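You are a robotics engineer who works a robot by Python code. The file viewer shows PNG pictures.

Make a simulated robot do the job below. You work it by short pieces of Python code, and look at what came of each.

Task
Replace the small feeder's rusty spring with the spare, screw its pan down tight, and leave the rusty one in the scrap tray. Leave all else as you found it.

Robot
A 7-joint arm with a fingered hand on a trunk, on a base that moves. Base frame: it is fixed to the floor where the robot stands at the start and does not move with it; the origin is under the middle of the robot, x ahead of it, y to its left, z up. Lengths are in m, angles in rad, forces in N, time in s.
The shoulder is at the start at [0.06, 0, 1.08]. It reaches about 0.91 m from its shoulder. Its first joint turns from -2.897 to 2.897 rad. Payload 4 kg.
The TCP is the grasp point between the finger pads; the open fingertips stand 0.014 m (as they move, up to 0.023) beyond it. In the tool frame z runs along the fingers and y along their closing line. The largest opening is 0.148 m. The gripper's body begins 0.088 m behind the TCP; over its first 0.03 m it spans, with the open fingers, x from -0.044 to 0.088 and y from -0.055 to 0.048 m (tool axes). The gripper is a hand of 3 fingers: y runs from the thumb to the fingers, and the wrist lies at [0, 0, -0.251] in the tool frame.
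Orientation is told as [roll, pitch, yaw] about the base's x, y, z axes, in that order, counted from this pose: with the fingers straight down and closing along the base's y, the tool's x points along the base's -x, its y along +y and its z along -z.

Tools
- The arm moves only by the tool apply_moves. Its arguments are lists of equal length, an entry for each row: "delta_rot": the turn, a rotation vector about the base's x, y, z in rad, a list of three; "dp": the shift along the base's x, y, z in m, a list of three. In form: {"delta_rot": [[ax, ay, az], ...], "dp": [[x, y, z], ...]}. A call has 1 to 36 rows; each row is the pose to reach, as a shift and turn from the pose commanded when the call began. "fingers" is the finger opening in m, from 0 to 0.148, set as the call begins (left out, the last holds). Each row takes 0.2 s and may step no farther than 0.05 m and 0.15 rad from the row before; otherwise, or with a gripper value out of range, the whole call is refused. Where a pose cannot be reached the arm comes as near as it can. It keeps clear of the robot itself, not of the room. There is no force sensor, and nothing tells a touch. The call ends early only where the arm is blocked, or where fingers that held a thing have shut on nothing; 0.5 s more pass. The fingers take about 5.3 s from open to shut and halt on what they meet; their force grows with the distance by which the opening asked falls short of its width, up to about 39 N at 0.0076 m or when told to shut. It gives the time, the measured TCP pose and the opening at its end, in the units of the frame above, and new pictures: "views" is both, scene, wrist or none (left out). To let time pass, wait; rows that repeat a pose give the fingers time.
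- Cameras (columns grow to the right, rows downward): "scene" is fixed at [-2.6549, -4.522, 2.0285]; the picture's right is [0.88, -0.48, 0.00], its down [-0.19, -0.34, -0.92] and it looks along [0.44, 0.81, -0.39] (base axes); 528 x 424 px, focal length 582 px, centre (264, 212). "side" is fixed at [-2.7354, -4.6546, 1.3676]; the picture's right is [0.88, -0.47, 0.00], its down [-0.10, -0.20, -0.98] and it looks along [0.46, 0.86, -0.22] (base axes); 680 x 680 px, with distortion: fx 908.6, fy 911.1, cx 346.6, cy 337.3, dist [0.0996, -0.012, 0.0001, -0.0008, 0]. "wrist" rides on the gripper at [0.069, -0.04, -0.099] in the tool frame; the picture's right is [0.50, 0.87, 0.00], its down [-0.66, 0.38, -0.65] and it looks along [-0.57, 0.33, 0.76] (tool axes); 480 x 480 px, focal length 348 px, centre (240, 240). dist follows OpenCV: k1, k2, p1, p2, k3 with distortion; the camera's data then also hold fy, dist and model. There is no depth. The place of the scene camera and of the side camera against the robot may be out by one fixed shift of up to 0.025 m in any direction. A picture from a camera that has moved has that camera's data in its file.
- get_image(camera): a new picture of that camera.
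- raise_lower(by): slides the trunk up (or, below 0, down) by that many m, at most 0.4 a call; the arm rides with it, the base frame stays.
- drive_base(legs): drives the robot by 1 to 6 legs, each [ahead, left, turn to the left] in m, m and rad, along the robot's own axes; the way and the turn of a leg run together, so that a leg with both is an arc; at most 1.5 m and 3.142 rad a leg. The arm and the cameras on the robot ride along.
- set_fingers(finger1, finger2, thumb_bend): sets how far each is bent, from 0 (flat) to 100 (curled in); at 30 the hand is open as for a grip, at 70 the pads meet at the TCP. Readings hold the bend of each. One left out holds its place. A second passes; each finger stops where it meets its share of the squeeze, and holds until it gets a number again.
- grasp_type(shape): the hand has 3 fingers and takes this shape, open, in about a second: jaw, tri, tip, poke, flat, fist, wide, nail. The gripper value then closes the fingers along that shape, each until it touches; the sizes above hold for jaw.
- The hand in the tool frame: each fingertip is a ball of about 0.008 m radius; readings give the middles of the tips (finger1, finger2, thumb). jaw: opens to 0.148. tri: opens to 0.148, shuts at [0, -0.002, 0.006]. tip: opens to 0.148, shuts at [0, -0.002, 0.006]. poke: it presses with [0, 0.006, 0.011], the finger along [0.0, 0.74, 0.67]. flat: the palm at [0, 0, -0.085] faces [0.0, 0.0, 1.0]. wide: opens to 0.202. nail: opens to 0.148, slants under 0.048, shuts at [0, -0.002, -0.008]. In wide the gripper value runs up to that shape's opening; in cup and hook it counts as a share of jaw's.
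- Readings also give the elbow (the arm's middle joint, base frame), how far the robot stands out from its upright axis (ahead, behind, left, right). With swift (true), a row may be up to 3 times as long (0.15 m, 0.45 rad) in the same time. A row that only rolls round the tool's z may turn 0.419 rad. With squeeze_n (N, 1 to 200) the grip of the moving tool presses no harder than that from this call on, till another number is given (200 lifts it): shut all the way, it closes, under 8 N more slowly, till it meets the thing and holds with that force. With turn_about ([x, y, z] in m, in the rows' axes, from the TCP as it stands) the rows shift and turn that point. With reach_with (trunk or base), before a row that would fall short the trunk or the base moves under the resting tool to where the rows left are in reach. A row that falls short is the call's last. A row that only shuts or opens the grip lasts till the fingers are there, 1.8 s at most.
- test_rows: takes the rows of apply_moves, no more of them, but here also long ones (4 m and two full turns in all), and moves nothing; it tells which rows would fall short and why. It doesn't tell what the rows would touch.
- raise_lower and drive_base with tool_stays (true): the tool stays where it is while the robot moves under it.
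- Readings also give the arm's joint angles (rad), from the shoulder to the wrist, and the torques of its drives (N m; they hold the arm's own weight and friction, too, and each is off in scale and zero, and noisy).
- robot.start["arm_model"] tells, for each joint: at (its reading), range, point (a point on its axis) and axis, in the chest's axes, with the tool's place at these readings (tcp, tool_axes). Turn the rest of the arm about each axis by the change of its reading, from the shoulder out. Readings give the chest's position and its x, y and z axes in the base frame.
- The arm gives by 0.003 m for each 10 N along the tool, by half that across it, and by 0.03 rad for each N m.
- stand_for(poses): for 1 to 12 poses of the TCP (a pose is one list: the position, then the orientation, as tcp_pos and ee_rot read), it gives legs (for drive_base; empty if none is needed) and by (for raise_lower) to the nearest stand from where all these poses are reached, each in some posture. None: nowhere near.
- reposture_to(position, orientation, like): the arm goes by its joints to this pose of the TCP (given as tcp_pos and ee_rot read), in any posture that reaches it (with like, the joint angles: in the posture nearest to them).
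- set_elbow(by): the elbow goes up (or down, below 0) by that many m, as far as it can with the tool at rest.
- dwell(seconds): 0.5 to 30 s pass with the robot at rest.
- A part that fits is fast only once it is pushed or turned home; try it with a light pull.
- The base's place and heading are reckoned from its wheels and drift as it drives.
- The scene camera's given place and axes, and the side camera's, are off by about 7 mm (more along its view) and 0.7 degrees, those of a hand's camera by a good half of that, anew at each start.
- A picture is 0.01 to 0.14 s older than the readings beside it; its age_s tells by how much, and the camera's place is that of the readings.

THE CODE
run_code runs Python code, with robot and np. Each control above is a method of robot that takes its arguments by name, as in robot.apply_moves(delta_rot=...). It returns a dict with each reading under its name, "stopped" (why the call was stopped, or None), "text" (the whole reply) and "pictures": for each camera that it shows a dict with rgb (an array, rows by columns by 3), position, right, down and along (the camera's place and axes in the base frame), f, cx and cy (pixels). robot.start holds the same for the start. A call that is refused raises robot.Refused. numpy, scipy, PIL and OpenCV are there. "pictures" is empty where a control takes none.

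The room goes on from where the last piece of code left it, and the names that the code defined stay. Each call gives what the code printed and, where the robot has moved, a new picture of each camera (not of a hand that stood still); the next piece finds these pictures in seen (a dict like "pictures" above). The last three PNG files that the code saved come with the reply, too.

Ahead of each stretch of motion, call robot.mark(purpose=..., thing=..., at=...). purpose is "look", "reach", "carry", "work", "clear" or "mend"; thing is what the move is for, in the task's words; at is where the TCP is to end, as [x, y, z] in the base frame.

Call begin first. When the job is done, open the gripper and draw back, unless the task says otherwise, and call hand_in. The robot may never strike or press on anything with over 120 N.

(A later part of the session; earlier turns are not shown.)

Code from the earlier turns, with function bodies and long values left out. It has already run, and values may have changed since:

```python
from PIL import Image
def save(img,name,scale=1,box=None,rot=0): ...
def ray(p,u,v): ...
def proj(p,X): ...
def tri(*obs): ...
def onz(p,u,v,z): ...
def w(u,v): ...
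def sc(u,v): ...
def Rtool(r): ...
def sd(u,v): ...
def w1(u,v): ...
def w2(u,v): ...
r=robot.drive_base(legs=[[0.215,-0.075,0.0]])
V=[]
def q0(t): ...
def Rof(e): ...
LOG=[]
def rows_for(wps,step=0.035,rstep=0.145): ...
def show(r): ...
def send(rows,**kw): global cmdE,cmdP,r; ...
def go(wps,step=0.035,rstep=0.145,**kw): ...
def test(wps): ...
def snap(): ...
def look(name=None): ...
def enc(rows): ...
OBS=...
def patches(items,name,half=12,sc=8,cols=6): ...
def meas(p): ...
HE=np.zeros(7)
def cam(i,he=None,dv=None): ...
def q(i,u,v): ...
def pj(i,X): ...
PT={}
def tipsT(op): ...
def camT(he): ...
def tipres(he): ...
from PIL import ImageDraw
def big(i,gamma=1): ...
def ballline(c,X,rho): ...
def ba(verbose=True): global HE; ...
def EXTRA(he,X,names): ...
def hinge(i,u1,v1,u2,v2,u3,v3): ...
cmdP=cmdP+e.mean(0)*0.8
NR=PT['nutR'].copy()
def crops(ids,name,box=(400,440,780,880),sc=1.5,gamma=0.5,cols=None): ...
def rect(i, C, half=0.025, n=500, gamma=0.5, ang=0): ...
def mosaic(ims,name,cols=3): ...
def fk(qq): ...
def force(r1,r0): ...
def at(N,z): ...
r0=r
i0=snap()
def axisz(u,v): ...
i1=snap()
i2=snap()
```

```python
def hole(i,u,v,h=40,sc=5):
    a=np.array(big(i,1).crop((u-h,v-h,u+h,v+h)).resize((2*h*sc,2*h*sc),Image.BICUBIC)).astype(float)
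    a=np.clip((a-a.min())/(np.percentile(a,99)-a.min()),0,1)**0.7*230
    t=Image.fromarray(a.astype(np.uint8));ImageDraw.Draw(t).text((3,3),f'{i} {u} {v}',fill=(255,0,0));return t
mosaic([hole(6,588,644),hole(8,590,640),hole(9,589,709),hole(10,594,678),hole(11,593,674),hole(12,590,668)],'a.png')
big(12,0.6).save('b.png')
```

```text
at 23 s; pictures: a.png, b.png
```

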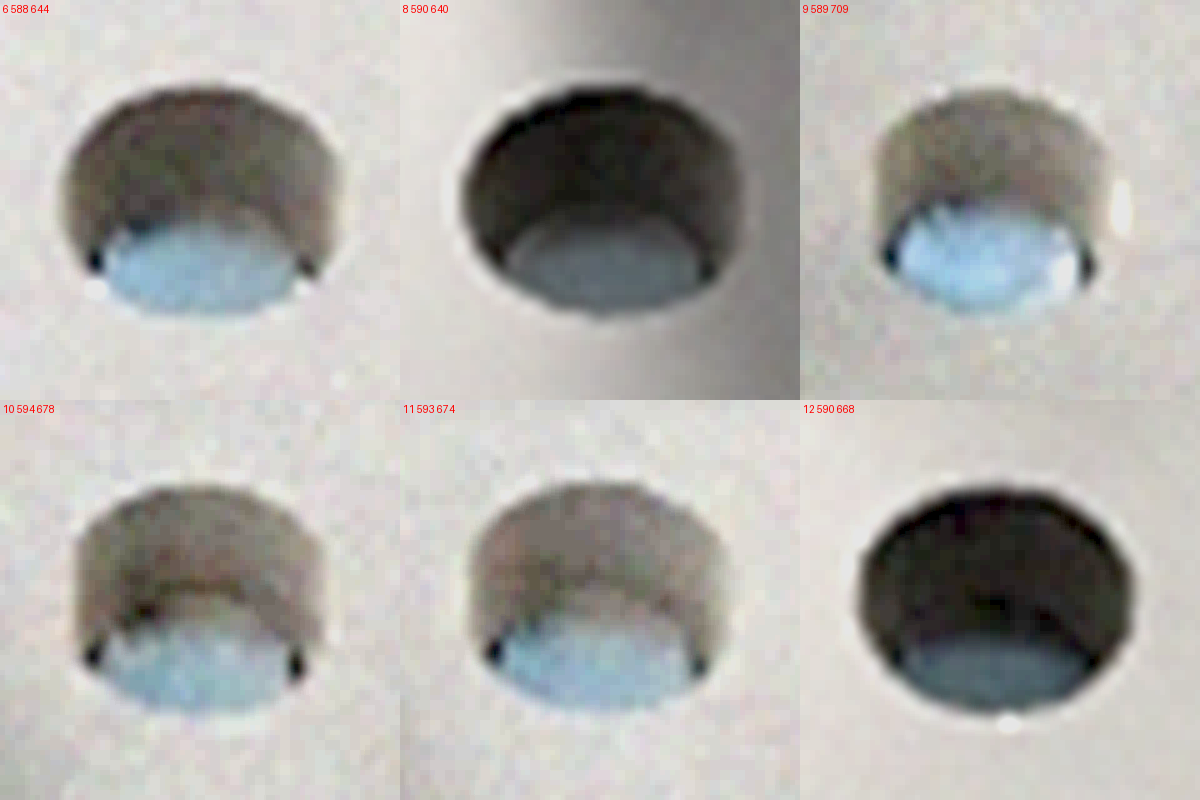

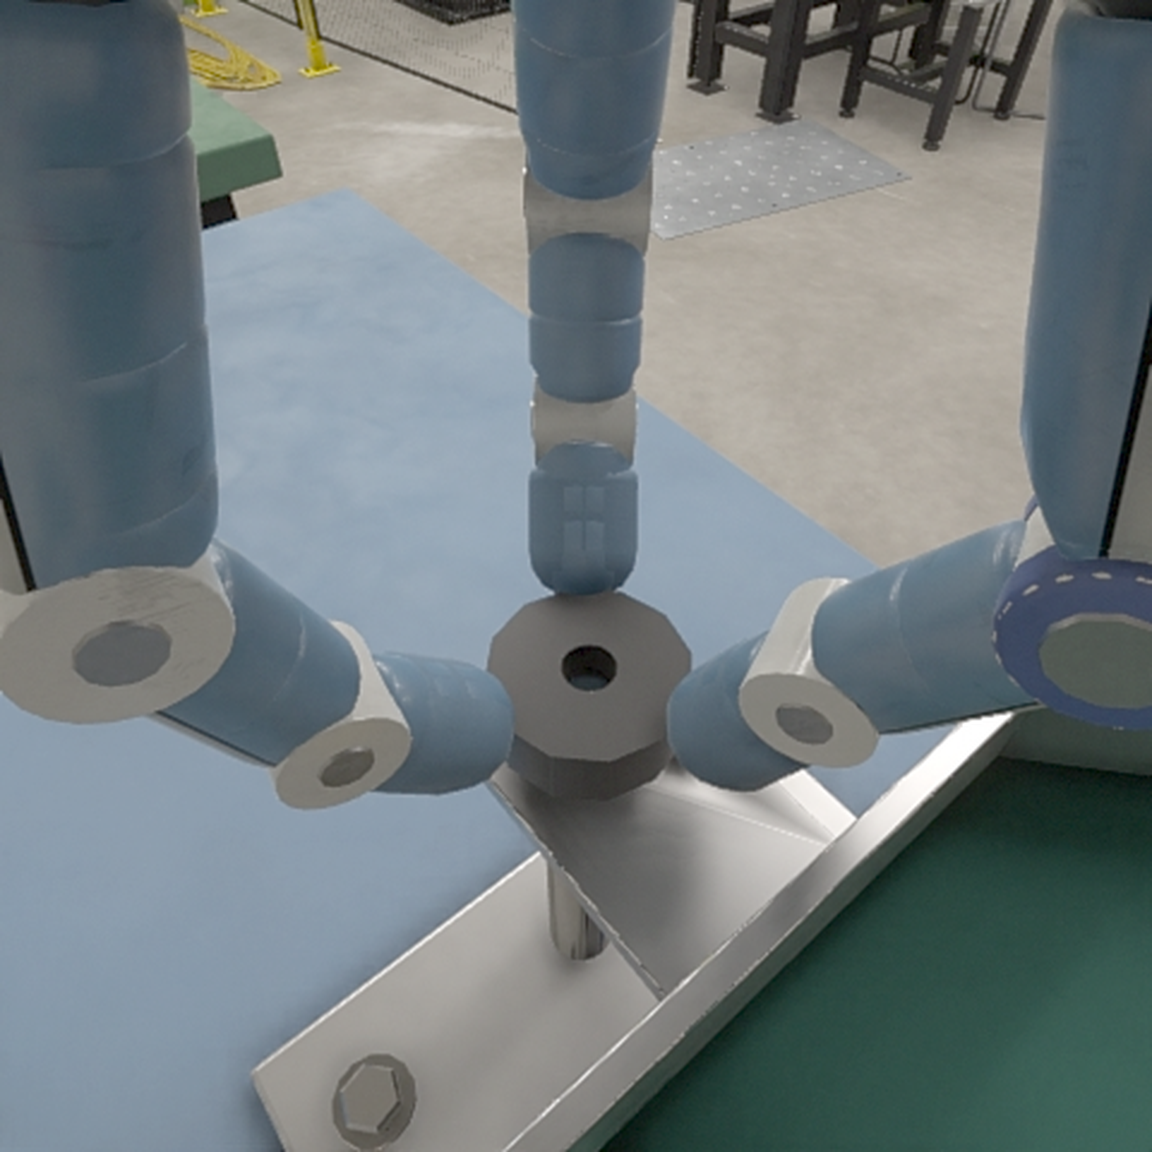

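```python
go([(None,1.02)],rstep=0.37);i3=snap();print(r['fingertips'],force(r,r0))
crops([i1,i3],'a.png',sc=2)
```

```text
t 25.4 stop None tcp [0.7078, -0.3081, 0.9823] err [1.4 0.7 1.8] rerr [-0.002 -0.002  0.01 ] yaw 1.020 open 0.025 [63.0, 63.0, 63.0]
   q [1.253, 0.782, 1.162, 1.611, -0.749, 1.257, -2.548] tau [-0.12, -10.83, 3.94, -3.4, -0.18, -0.27, -0.01] trunk [-0.515, 0.075]
[[0.0183, 0.0106, 0.0058], [-0.0182, 0.011, 0.0057], [0.0004, -0.0203, 0.006]] [-1.41 -1.47  0.86 -0.05]
at 25 s; pictures: scene, wrist, side, a.png
```

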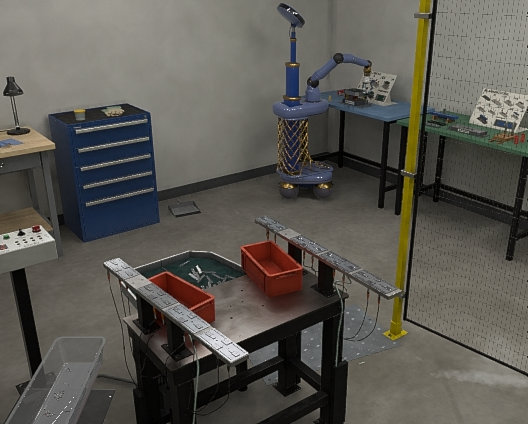

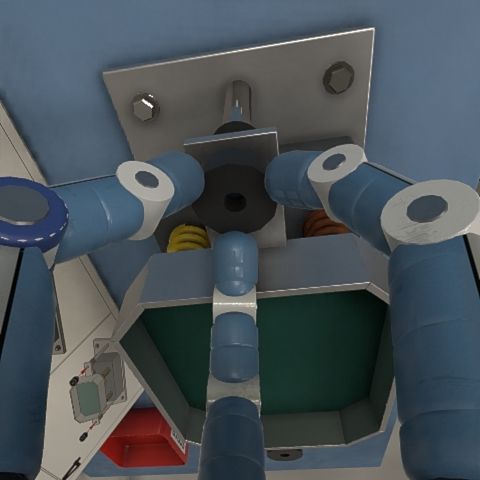

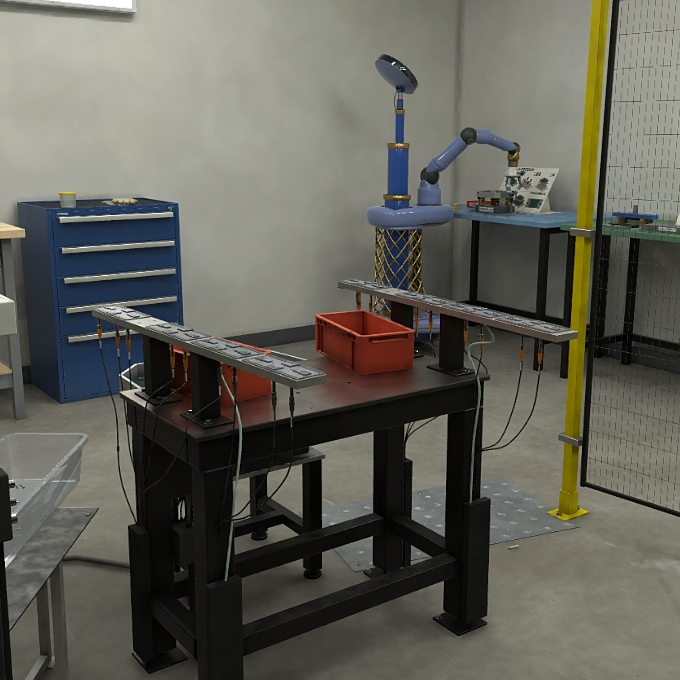

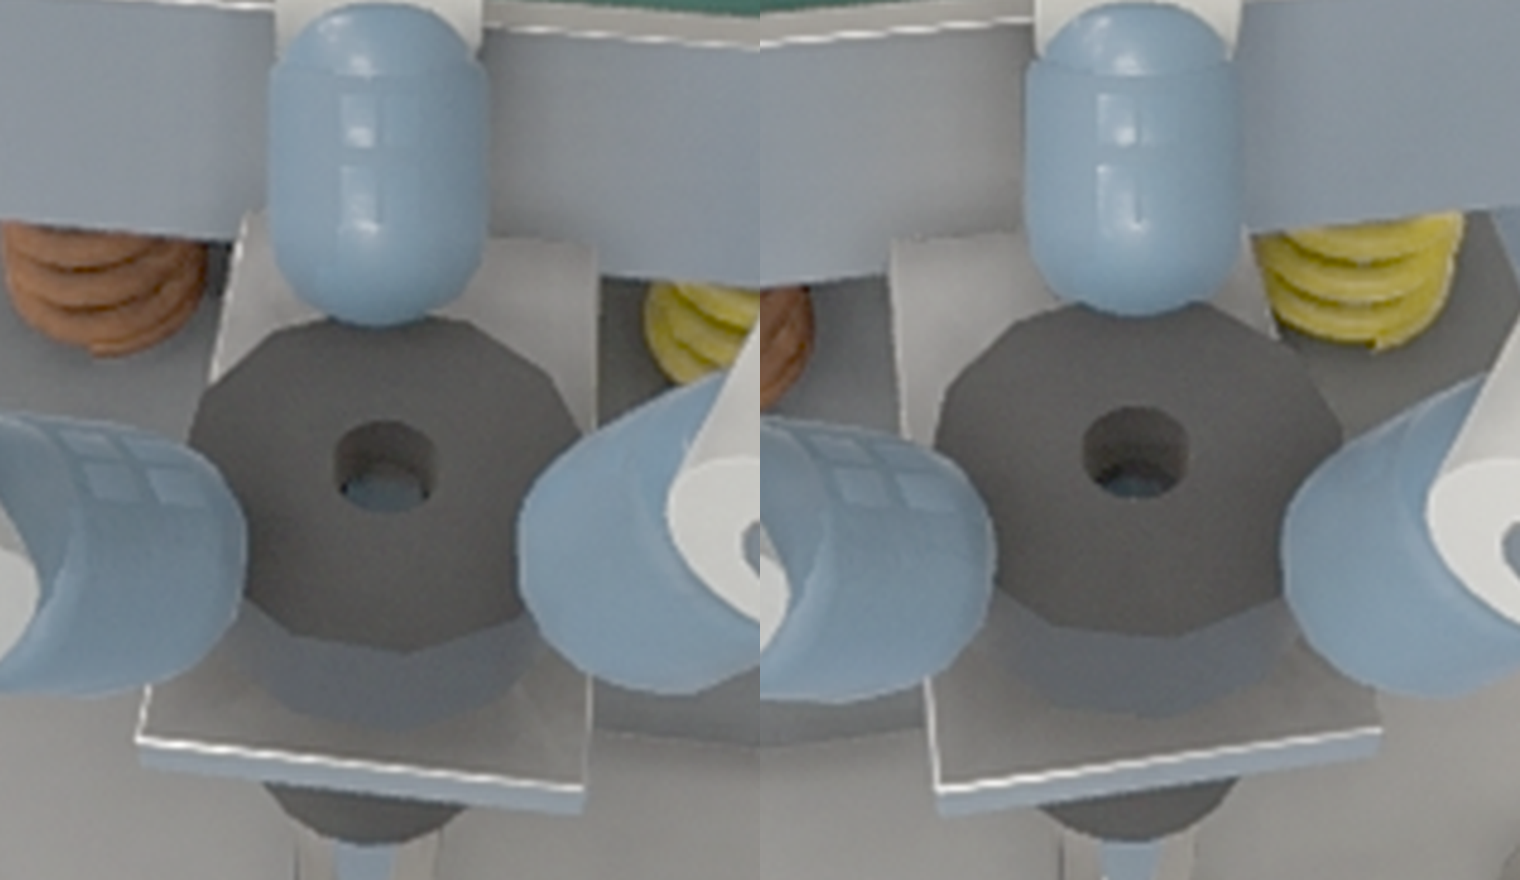

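```python
test([(at(NR,0.991),None),(None,-4.74)])
go([(at(NR,0.991),None),(None,None),(None,-4.74),(None,None),(at(NR,0.982),None,0.005)],rstep=0.412);i4=snap();print(force(r,r0))
go([(None,1.28)],rstep=0.38);i5=snap();print(force(r,r0))
crops([i3,i4,i5],'a.png',sc=1.5)
```

```text
every row is in reach
fingertips at the last pose, as now bent (base frame): [[0.696, -0.327, 0.985], [0.697, -0.291, 0.985], [0.728, -0.309, 0.985]]
t 29.6 stop None tcp [0.7065, -0.3102, 0.986] err [ 0.1 -1.4  4. ] rerr [ 0.006 -0.003  0.006] yaw -4.740 open 0.0259 [63.0, 64.0, 63.0]
   q [0.48, 0.476, -0.037, 1.606, 0.024, 1.061, 2.646] tau [0.38, -10.89, -0.45, -3.97, -0.02, -0.1, -0.02] trunk [-0.515, 0.075]
[-0.26  0.15  4.72 -0.01]
t 33.4 stop None tcp [0.7069, -0.3104, 0.9855] err [ 0.5 -1.6  3.5] rerr [-0.003 -0.005  0.01 ] yaw 1.280 open 0.0271 [64.0, 63.0, 63.0]
   q [1.281, 0.824, 1.229, 1.609, -0.803, 1.292, -2.773] tau [0.62, -11.4, 3.93, -2.84, -0.25, -0.15, -0.02] trunk [-0.515, 0.075]
[-0.73 -1.14 -0.1  -0.06]
at 33 s; pictures: scene, wrist, side, a.png
```

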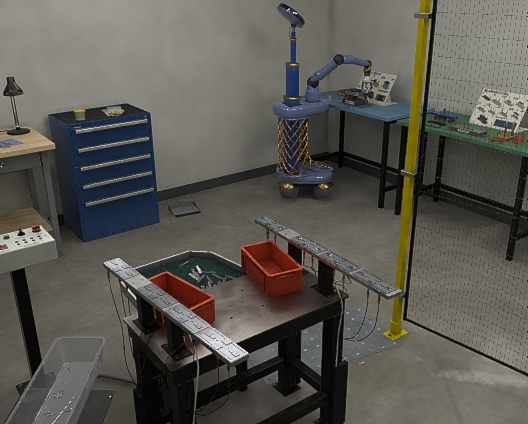

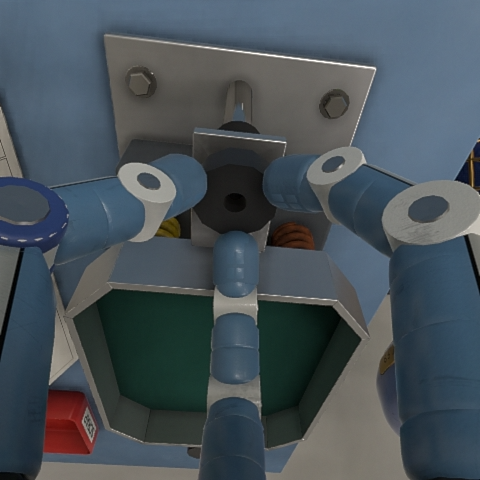

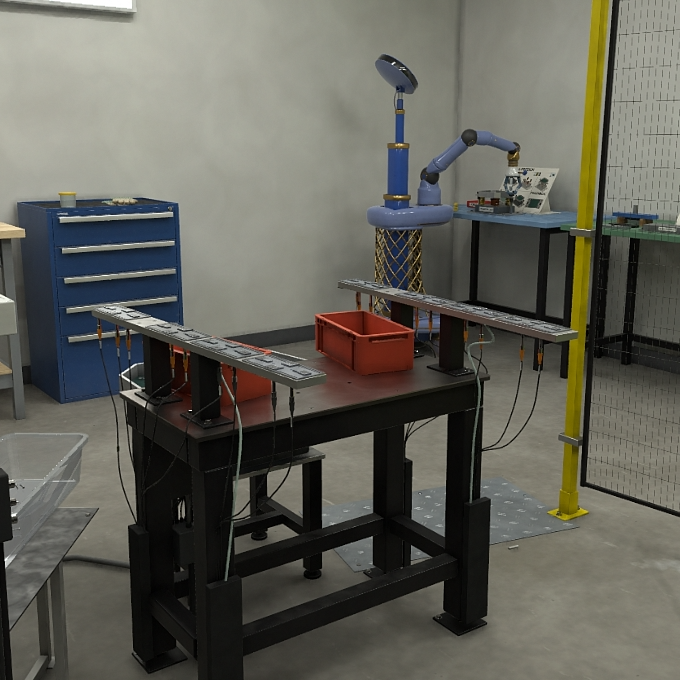

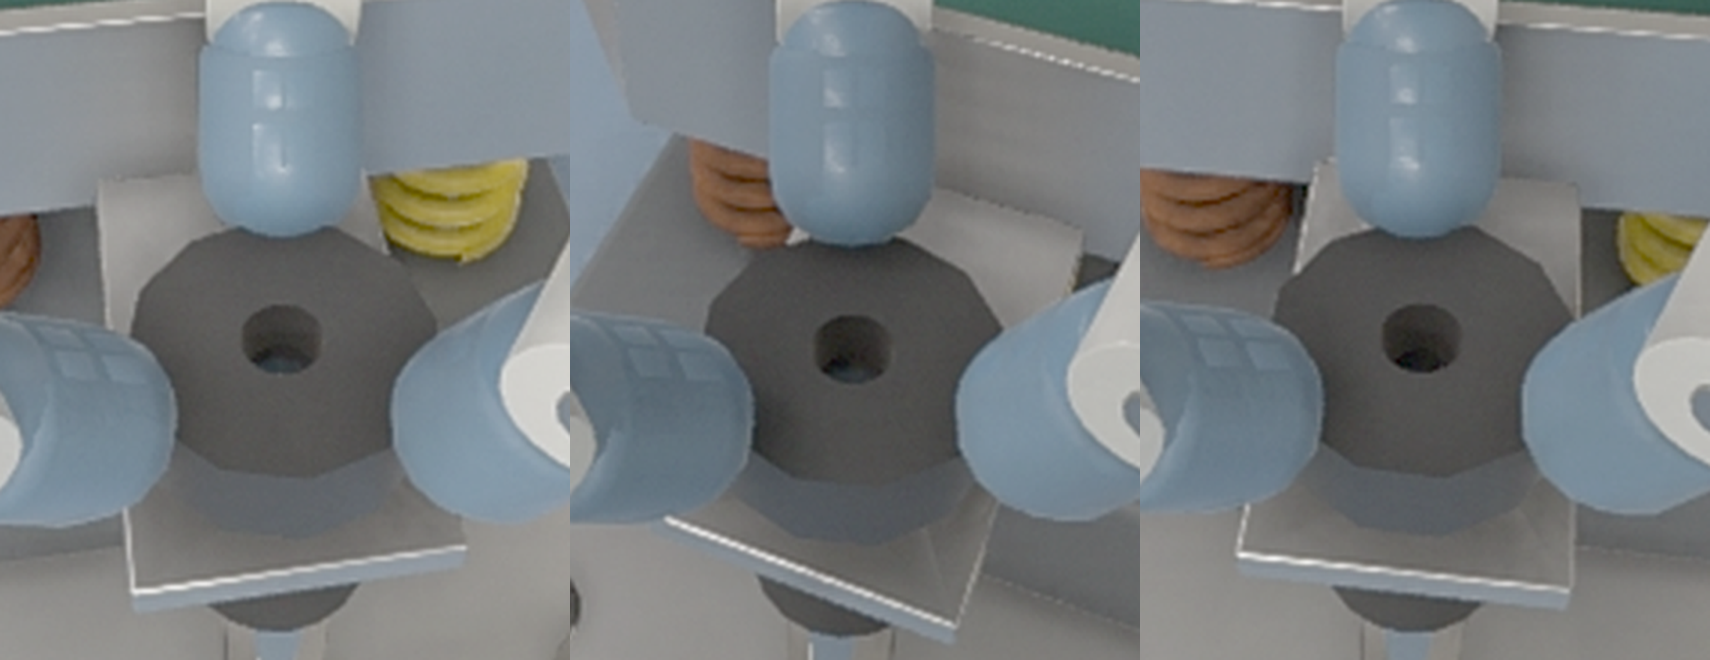

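```python
mosaic([hole(11,593,674),hole(12,590,668),hole(13,588,667),hole(14,589,673),hole(15,588,666)],'a.png')
def rise(i,hu,ears,N):
    ze=np.mean([PT[k][2] for k in ears])
    off=np.mean([onz(*q(i,*uv),ze)-[*PT[k][:2],ze] for k,uv in ears.items()],0)
    o,d=ray(*q(i,*hu));o=o-off;t=((N[:2]-o[:2])@d[:2])/(d[:2]@d[:2]);return np.round((o+t*d-N)*1e3,2),np.round(off*1e3,1)
c15=lambda u,v,k=0:((u-570*k)/1.5+400,v/1.5+440)
print(5,rise(5,OBS[5]['nutR'],{k:OBS[5][k] for k in('eFR','eBR')},NR))
print(6,rise(6,OBS[6]['nutR'],{'eBR':c15(323,613)},NR))
print(11,rise(11,(592.6,673.5),{'eFR':c15(673,554,1),'eBR':c15(1009,591,1)},NR))
print(13,rise(13,c15(282,340),{'eFR':c15(133,594),'eBR':c15(466,546)},NR))
print(14,rise(14,c15(853,350,1),{'eFR':c15(665,518,1),'eBR':c15(957,627,1)},NR))
print(15,rise(15,c15(1421,338.5,2),{'eFR':c15(1238,555,2),'eBR':c15(1571,591,2)},NR))
```

```text
5 (array([-0.11, -0.04,  0.08]), array([0.1, 0. , 0. ]))
6 (array([-0.16, -0.16, -0.33]), array([0.4, 0. , 0. ]))
11 (array([0.04, 0.01, 0.03]), array([0.5, 0.4, 0. ]))
13 (array([ 0.01, -0.  ,  1.23]), array([ 0.2, -0. ,  0. ]))
14 (array([-0.88, -0.43,  1.79]), array([ 0.8, -0.5,  0. ]))
15 (array([-0.1 , -0.02,  2.72]), array([ 0.4, -0.3,  0. ]))
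at 33 s; pictures: a.png
```

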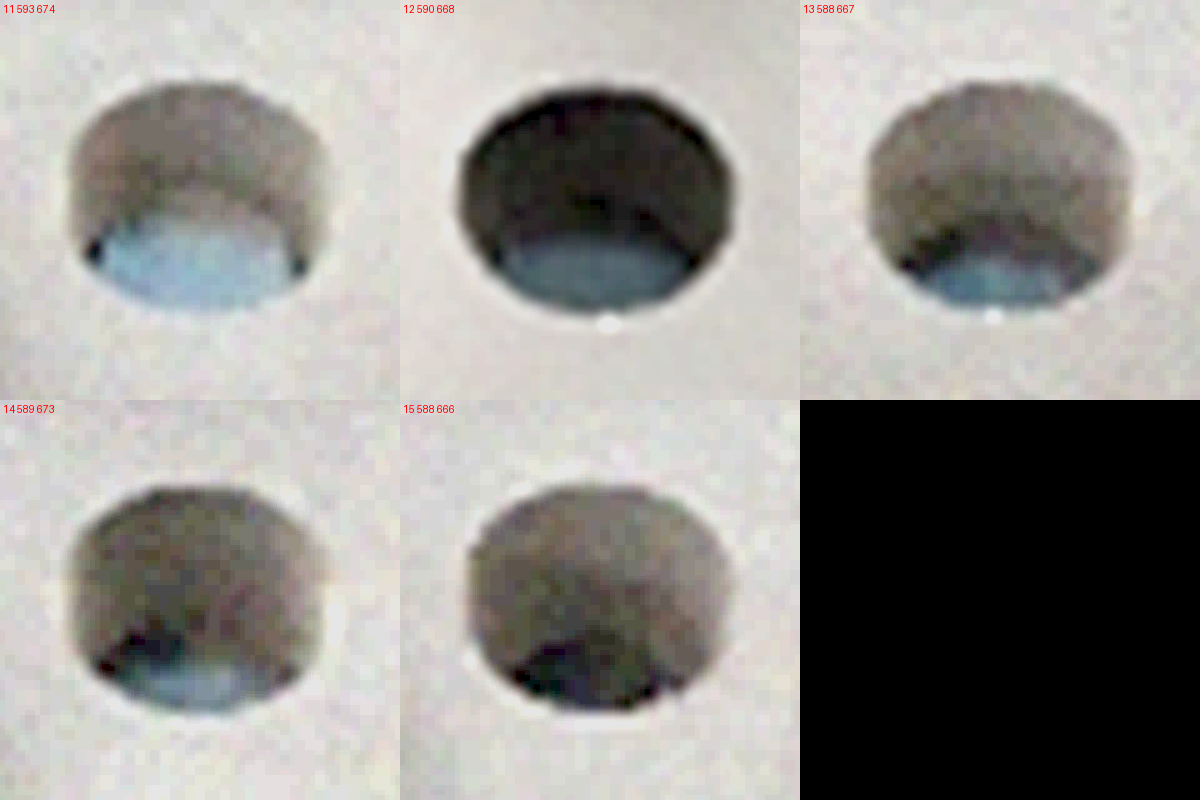

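```python
go([(at(NR,0.992),None),(None,None),(None,-5.0),(None,None),(at(NR,0.9835),None,0.005)],rstep=0.412);i4=snap();print(force(r,r0))
go([(None,1.28)],rstep=0.38);i5=snap();print(force(r,r0))
crops([15,i4,i5],'a.png',sc=1.5)
```

```text
t 37.9 stop None tcp [0.7072, -0.3092, 0.9871] err [ 0.8 -0.4  3.6] rerr [ 0.003 -0.005 -0.   ] yaw -5.000 open 0.0255 [64.0, 64.0, 63.0]
   q [0.438, 0.471, -0.091, 1.613, 0.052, 1.056, 2.89] tau [-0.34, -12.09, -0.43, -4.08, 0.09, 0.2, 0.05] trunk [-0.515, 0.075]
[ 0.55 -0.9   2.28  0.06]
t 41.8 stop None tcp [0.7084, -0.3086, 0.9866] err [2.  0.2 3.1] rerr [-0.005  0.001  0.004] yaw 1.280 open 0.0258 [63.0, 63.0, 63.0]
   q [1.285, 0.838, 1.25, 1.602, -0.819, 1.312, -2.756] tau [-0.21, -11.73, 4.63, -3.56, -0.22, -0.57, 0.04] trunk [-0.515, 0.075]
[-2.48 -1.41 -1.38 -0.  ]
at 42 s; pictures: scene, wrist, side, a.png
```

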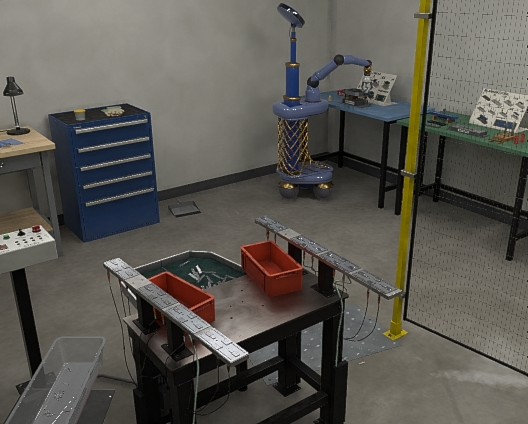

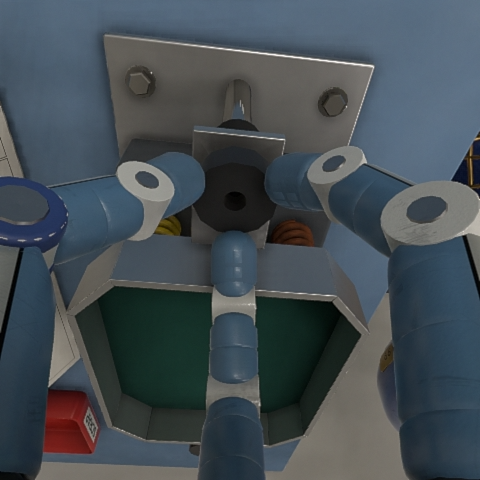

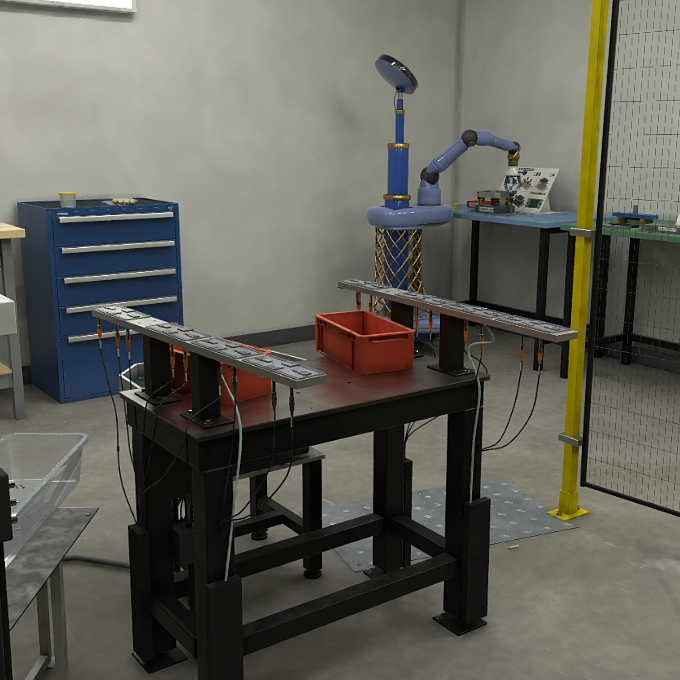

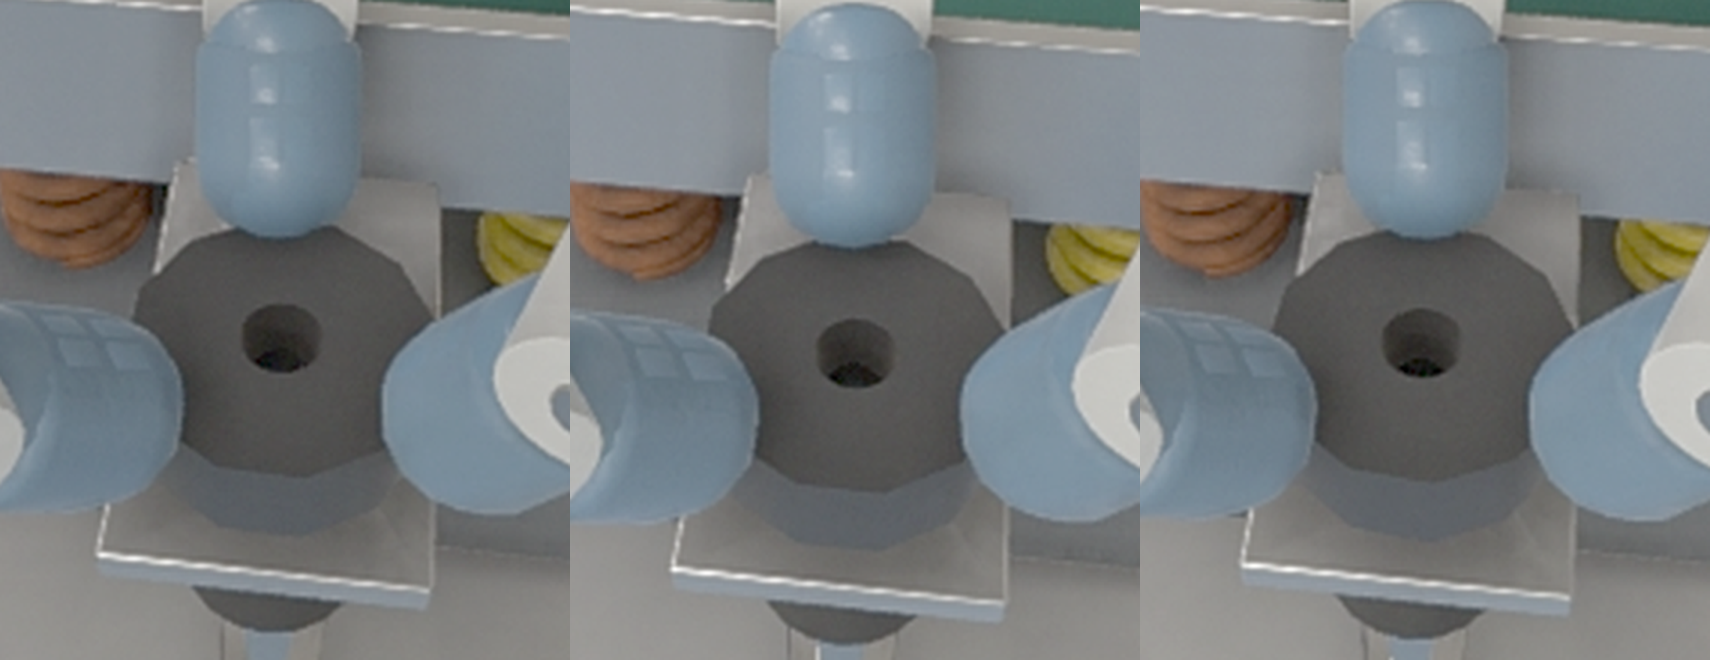

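```python
print(16,rise(16,c15(855,353,1),{'eFR':c15(672,569,1),'eBR':c15(1006,603,1)},NR))
print(17,rise(17,c15(1421,343,2),{'eFR':c15(1241,564,2),'eBR':c15(1573,597,2)},NR))
go([(at(NR,0.995),None)])
go([(None,-4.45)],rstep=0.412,fingers=0.038);r0=r;i4=snap()
crops([i4],'a.png',sc=1.5)
```

```text
16 (array([-0.1 , -0.02,  2.85]), array([0.4, 0.3, 0. ]))
17 (array([-0.13, -0.03,  3.56]), array([ 0.8, -0.2,  0. ]))
t 43.0 stop None tcp [0.7093, -0.3095, 0.9956] err [ 2.9 -0.7  0.6] rerr [-0.002  0.004 -0.   ] yaw 1.280 open 0.0243 [63.0, 64.0, 63.0]
   q [1.279, 0.827, 1.255, 1.581, -0.805, 1.333, -2.761] tau [0.06, -12.84, 5.1, -3.52, -0.02, -0.11, 0.05] trunk [-0.515, 0.075]
t 46.3 stop None tcp [0.7067, -0.3103, 0.995] err [ 0.3 -1.5  0. ] rerr [-0.001 -0.001 -0.001] yaw -4.450 open 0.0367 [60.0, 60.0, 60.0]
   q [0.538, 0.463, 0.045, 1.59, -0.024, 1.087, 2.402] tau [0.42, -13.03, -0.08, -5.46, 0.05, 0.03, 0.01] trunk [-0.515, 0.075]
at 46 s; pictures: scene, wrist, side, a.png
```

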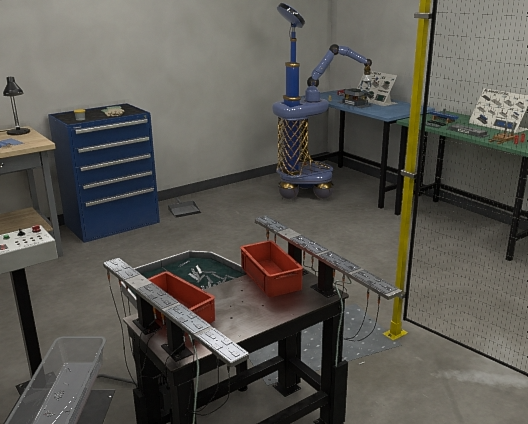

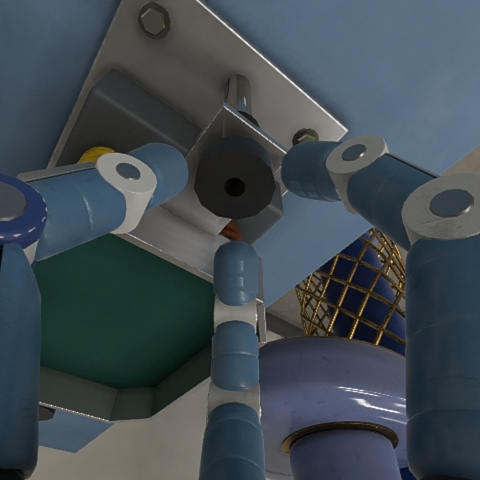

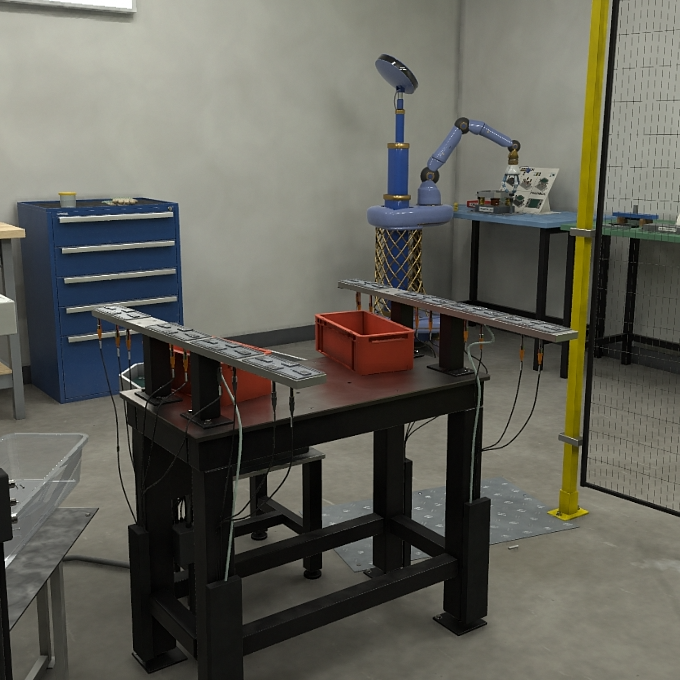

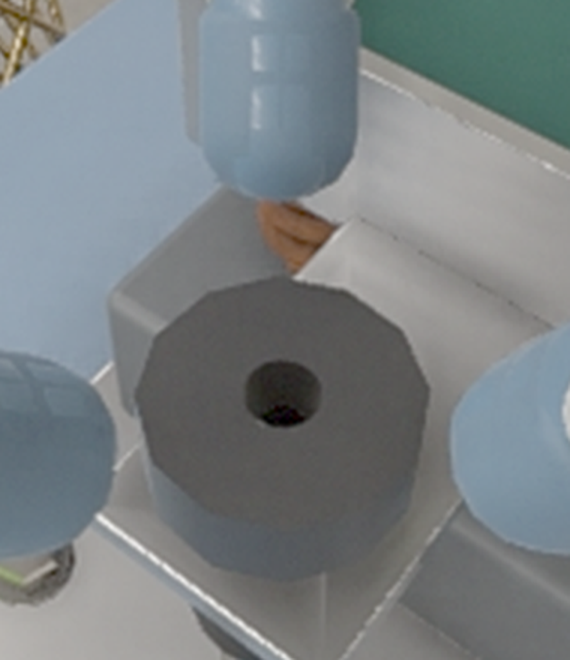

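```python
print(axisz(*c15(283,394)))
go([(at(NR,0.981),None,0.007)]);r0=r
go([(None,None)],fingers=0.0,squeeze_n=15);i4=snap();print(force(r,r0),r['fingertips'])
go([(at(NR,0.984),None,0.002)]);i5=snap();print(force(r,r0),r['fingertips'])
crops([i4,i5],'a.png',sc=1.5)
```

```text
[-0.1 -0.3 18.8]
t 47.2 stop None tcp [0.7072, -0.3088, 0.9817] err [ 0.8 -0.   0.7] rerr [-0.003  0.001  0.003] yaw -4.450 open 0.0367 [60.0, 60.0, 60.0]
   q [0.536, 0.48, 0.044, 1.611, -0.026, 1.051, 2.4] tau [-0.01, -13.42, -0.03, -4.96, 0.03, -0.14, 0.01] trunk [-0.515, 0.075]
t 48.5 stop None tcp [0.7081, -0.3095, 0.9819] err [ 1.7 -0.7  0.9] rerr [-0.002  0.001  0.001] yaw -4.450 open 0.0274 [63.0, 63.0, 63.0]
   q [0.534, 0.482, 0.044, 1.611, -0.026, 1.049, 2.4] tau [0.0, -14.33, -0.15, -5.27, -0.01, 0.38, 0.0] trunk [-0.515, 0.075]
[ 1.83 -0.78 -2.71 -0.01] [[0.0181, 0.0099, 0.0057], [-0.0205, 0.0106, 0.0049], [0.0, -0.0206, 0.0054]]
t 49.0 stop None tcp [0.708, -0.3095, 0.9823] err [ 1.6 -0.7 -1.7] rerr [-0.002  0.001  0.001] yaw -4.450 open 0.0274 [63.0, 63.0, 63.0]
   q [0.534, 0.48, 0.044, 1.611, -0.026, 1.051, 2.4] tau [-0.2, -16.54, -0.18, -6.08, 0.12, 0.71, -0.04] trunk [-0.515, 0.075]
[ 2.81 -1.81 -7.38 -0.04] [[0.0181, 0.0099, 0.0057], [-0.0199, 0.0114, 0.0048], [0.0, -0.0206, 0.0054]]
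at 49 s; pictures: scene, wrist, side, a.png
```

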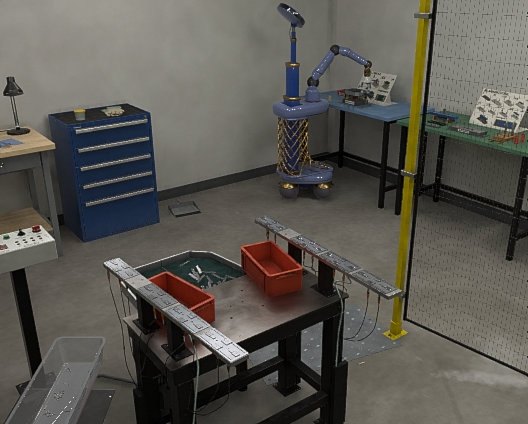

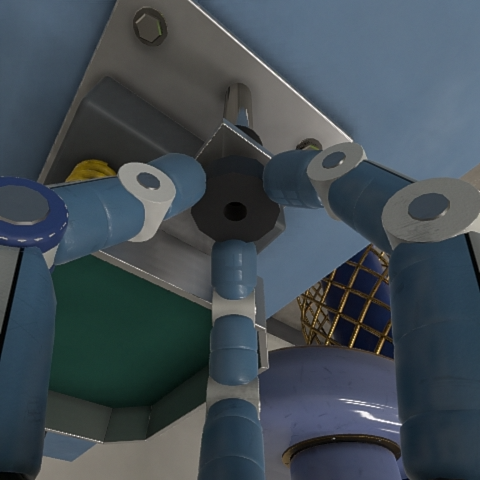

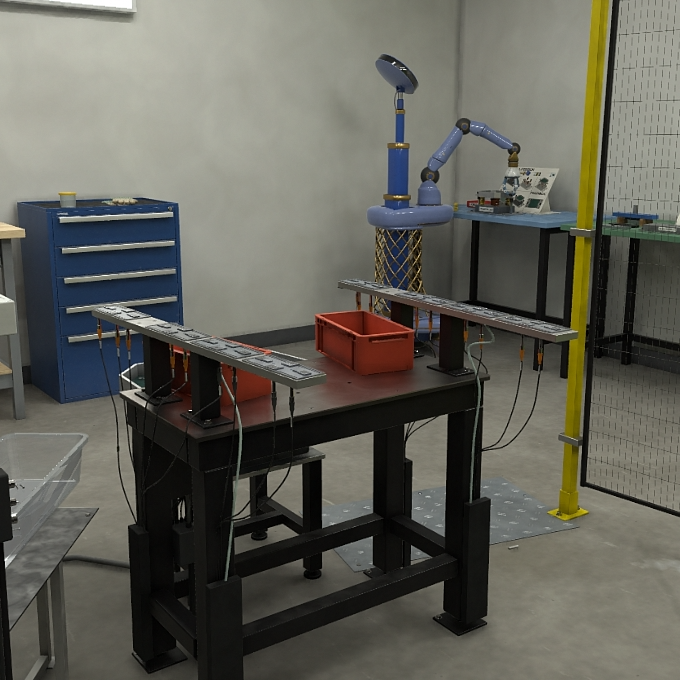

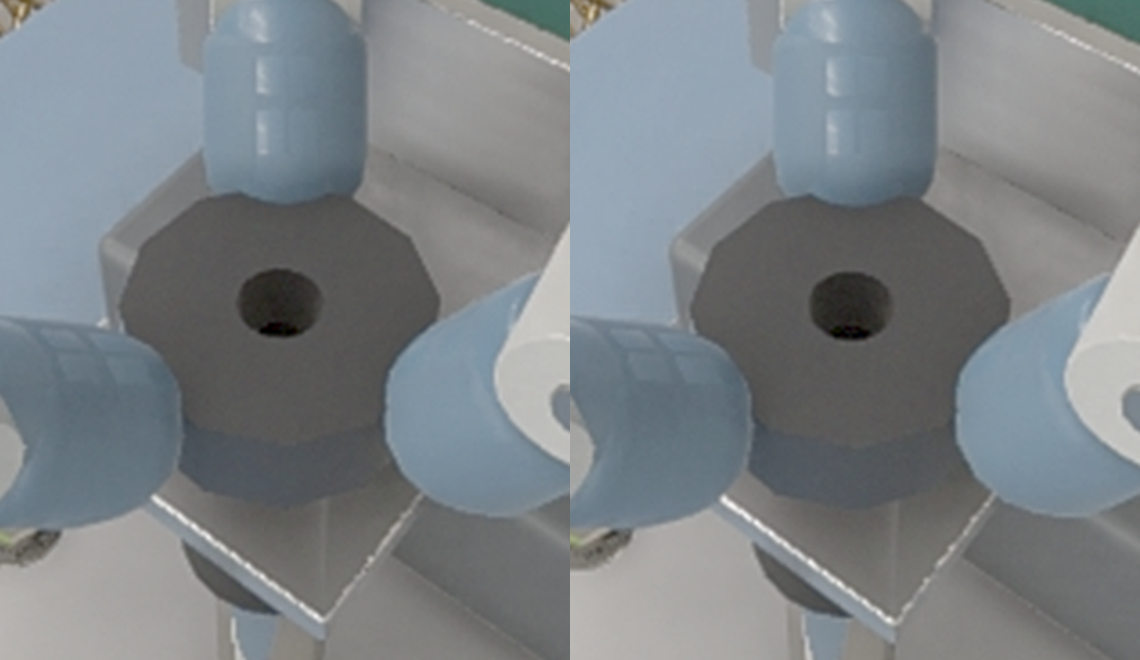

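```python
print(20,rise(20,c15(851,306,1),{'eBR':c15(895,624,1)},NR))
go([(None,1.28)],rstep=0.38);i6=snap();print(force(r,LOG[-6][2]),r['fingertips'])
crops([17,i6],'a.png',sc=1.5)
```

```text
20 (array([-0.02, -0.02,  3.88]), array([-0.2,  0.2,  0. ]))
t 52.7 stop None tcp [0.7072, -0.3097, 0.9838] err [ 0.8 -0.9 -0.2] rerr [0.003 0.004 0.004] yaw 1.280 open 0.0262 [63.0, 63.0, 63.0]
   q [1.286, 0.86, 1.265, 1.606, -0.841, 1.319, -2.744] tau [-0.33, -14.78, 7.55, -5.28, 0.21, -0.53, -0.03] trunk [-0.515, 0.075]
[-1.56 -0.96 -6.63 -0.07] [[0.0195, 0.01, 0.0066], [-0.0192, 0.011, 0.0064], [0.0003, -0.02, 0.0062]]
at 53 s; pictures: scene, wrist, side, a.png
```

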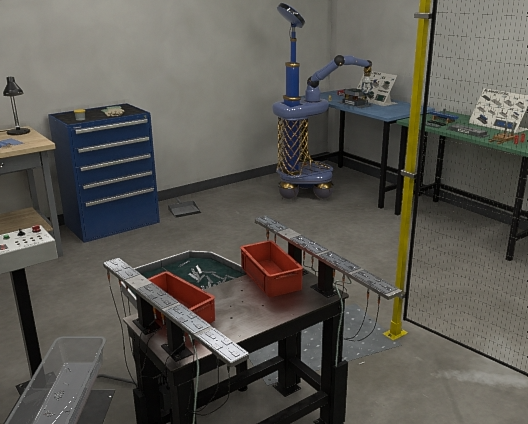

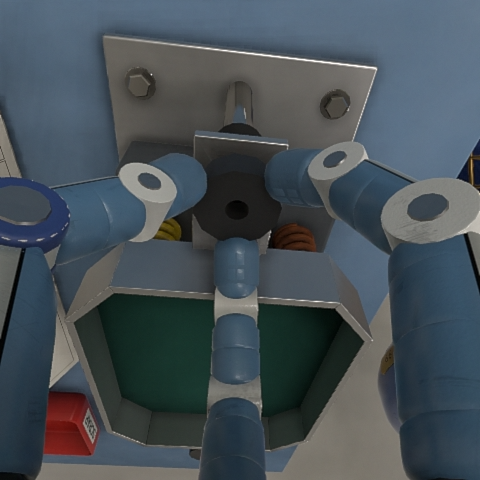

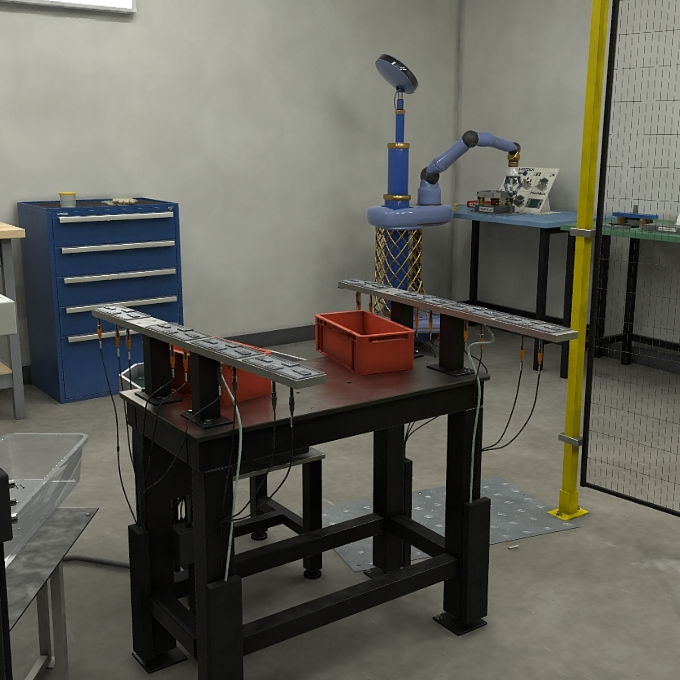

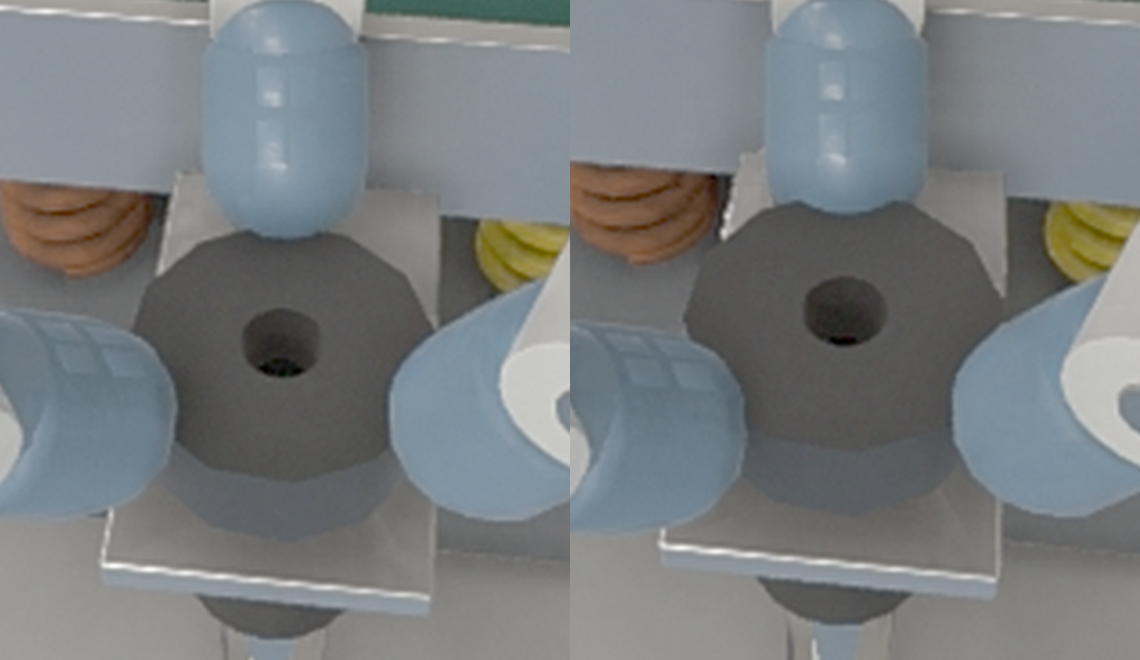

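```python
print(21,rise(21,c15(845,312,1),{'eFR':c15(661,544,1),'eBR':c15(998,579,1)},NR),axisz(*c15(845,312,1)),axisz(*c15(851,306,1)))
rfreeEnd=[l[2] for l in LOG if l[2]['t']==43.0][0];rfreeStart=[l[2] for l in LOG if l[2]['t']==19.5][0]
print(force(r,rfreeEnd),force(V[17]['r'],rfreeEnd),force(V[15]['r'],rfreeEnd))
save(seen['side']['rgb'],'s.png',10,(470,160,560,230))
```

```text
21 (array([0.04, 0.01, 4.5 ]), array([-0.5, -0.7,  0. ])) [0.4 0.7 4. ] [0.1 0.2 2.9]
[-1.56 -0.96 -6.63 -0.07] [-1.96  0.63  3.03 -0.01] [-0.21  0.94  4.17 -0.07]
at 53 s; pictures: s.png
```

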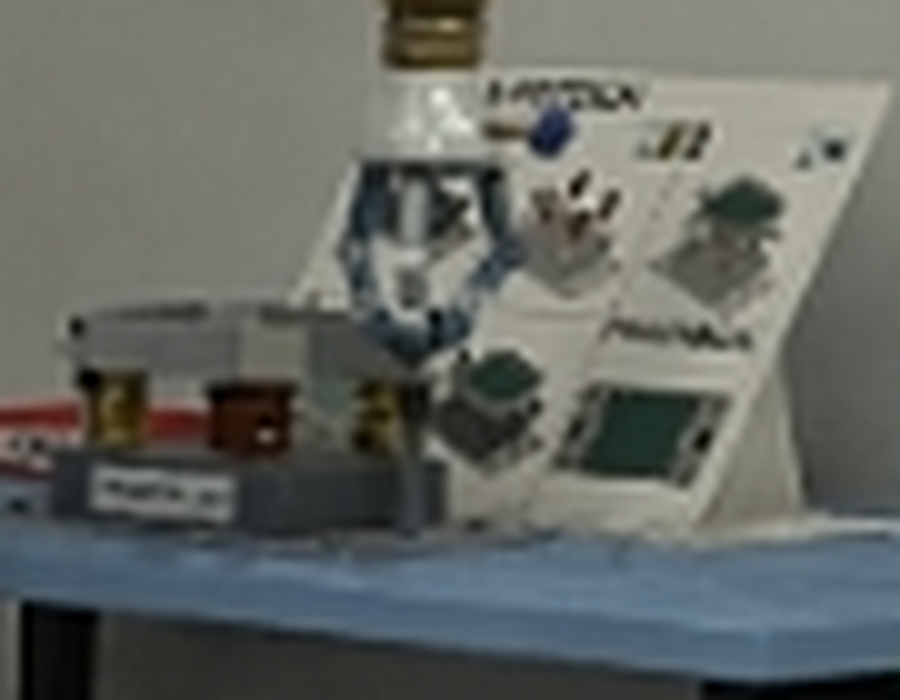

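```python
def side_stroke(N,zg,y0,y1,pull=0.0035):
    go([(None,None),(at(N,max(cmdP[2],zg+0.003)+0.004),None)],fingers=0.036)
    go([(None,y0),(at(N,zg),None,0.005)],rstep=0.412)
    go([(None,None)],fingers=0.0,squeeze_n=15)
    go([(at(N,zg+pull),None),(None,y1)],rstep=0.39);return snap()
i7=side_stroke(NR,0.9815,-4.45,1.28,0.004);print(force(r,rfreeEnd))
crops([21,i7],'a.png',sc=1.5)
```

```text
t 54.0 stop None tcp [0.7077, -0.3081, 0.9879] err [ 1.3  0.7 -0.6] rerr [ 0.003  0.001 -0.002] yaw 1.280 open 0.0372 [60.0, 60.0, 60.0]
   q [1.292, 0.852, 1.271, 1.6, -0.831, 1.328, -2.744] tau [0.0, -13.03, 5.27, -3.9, 0.06, 0.02, -0.02] trunk [-0.515, 0.075]
t 57.5 stop None tcp [0.7076, -0.3088, 0.9815] err [ 1.2 -0.   0. ] rerr [-0.001  0.004  0.002] yaw -4.450 open 0.0356 [60.0, 60.0, 60.0]
   q [0.541, 0.483, 0.054, 1.606, -0.03, 1.056, 2.407] tau [-0.16, -13.79, 0.14, -4.92, -0.01, -0.13, -0.02] trunk [-0.515, 0.075]
t 58.7 stop None tcp [0.7076, -0.3086, 0.9811] err [ 1.2  0.2 -0.4] rerr [0.001 0.004 0.004] yaw -4.450 open 0.0263 [63.0, 63.0, 63.0]
   q [0.543, 0.483, 0.056, 1.606, -0.031, 1.056, 2.405] tau [0.09, -13.87, -0.15, -5.7, -0.03, 0.09, 0.02] trunk [-0.515, 0.075]
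t 62.4 stop None tcp [0.7086, -0.309, 0.9847] err [ 2.2 -0.2 -0.8] rerr [0.001 0.001 0.007] yaw 1.280 open 0.0263 [63.0, 63.0, 63.0]
   q [1.286, 0.853, 1.264, 1.604, -0.836, 1.319, -2.747] tau [-0.04, -13.4, 5.04, -3.86, -0.03, 0.02, 0.07] trunk [-0.515, 0.075]
[ 0.48  0.13 -1.25  0.02]
at 62 s; pictures: scene, wrist, side, a.png
```

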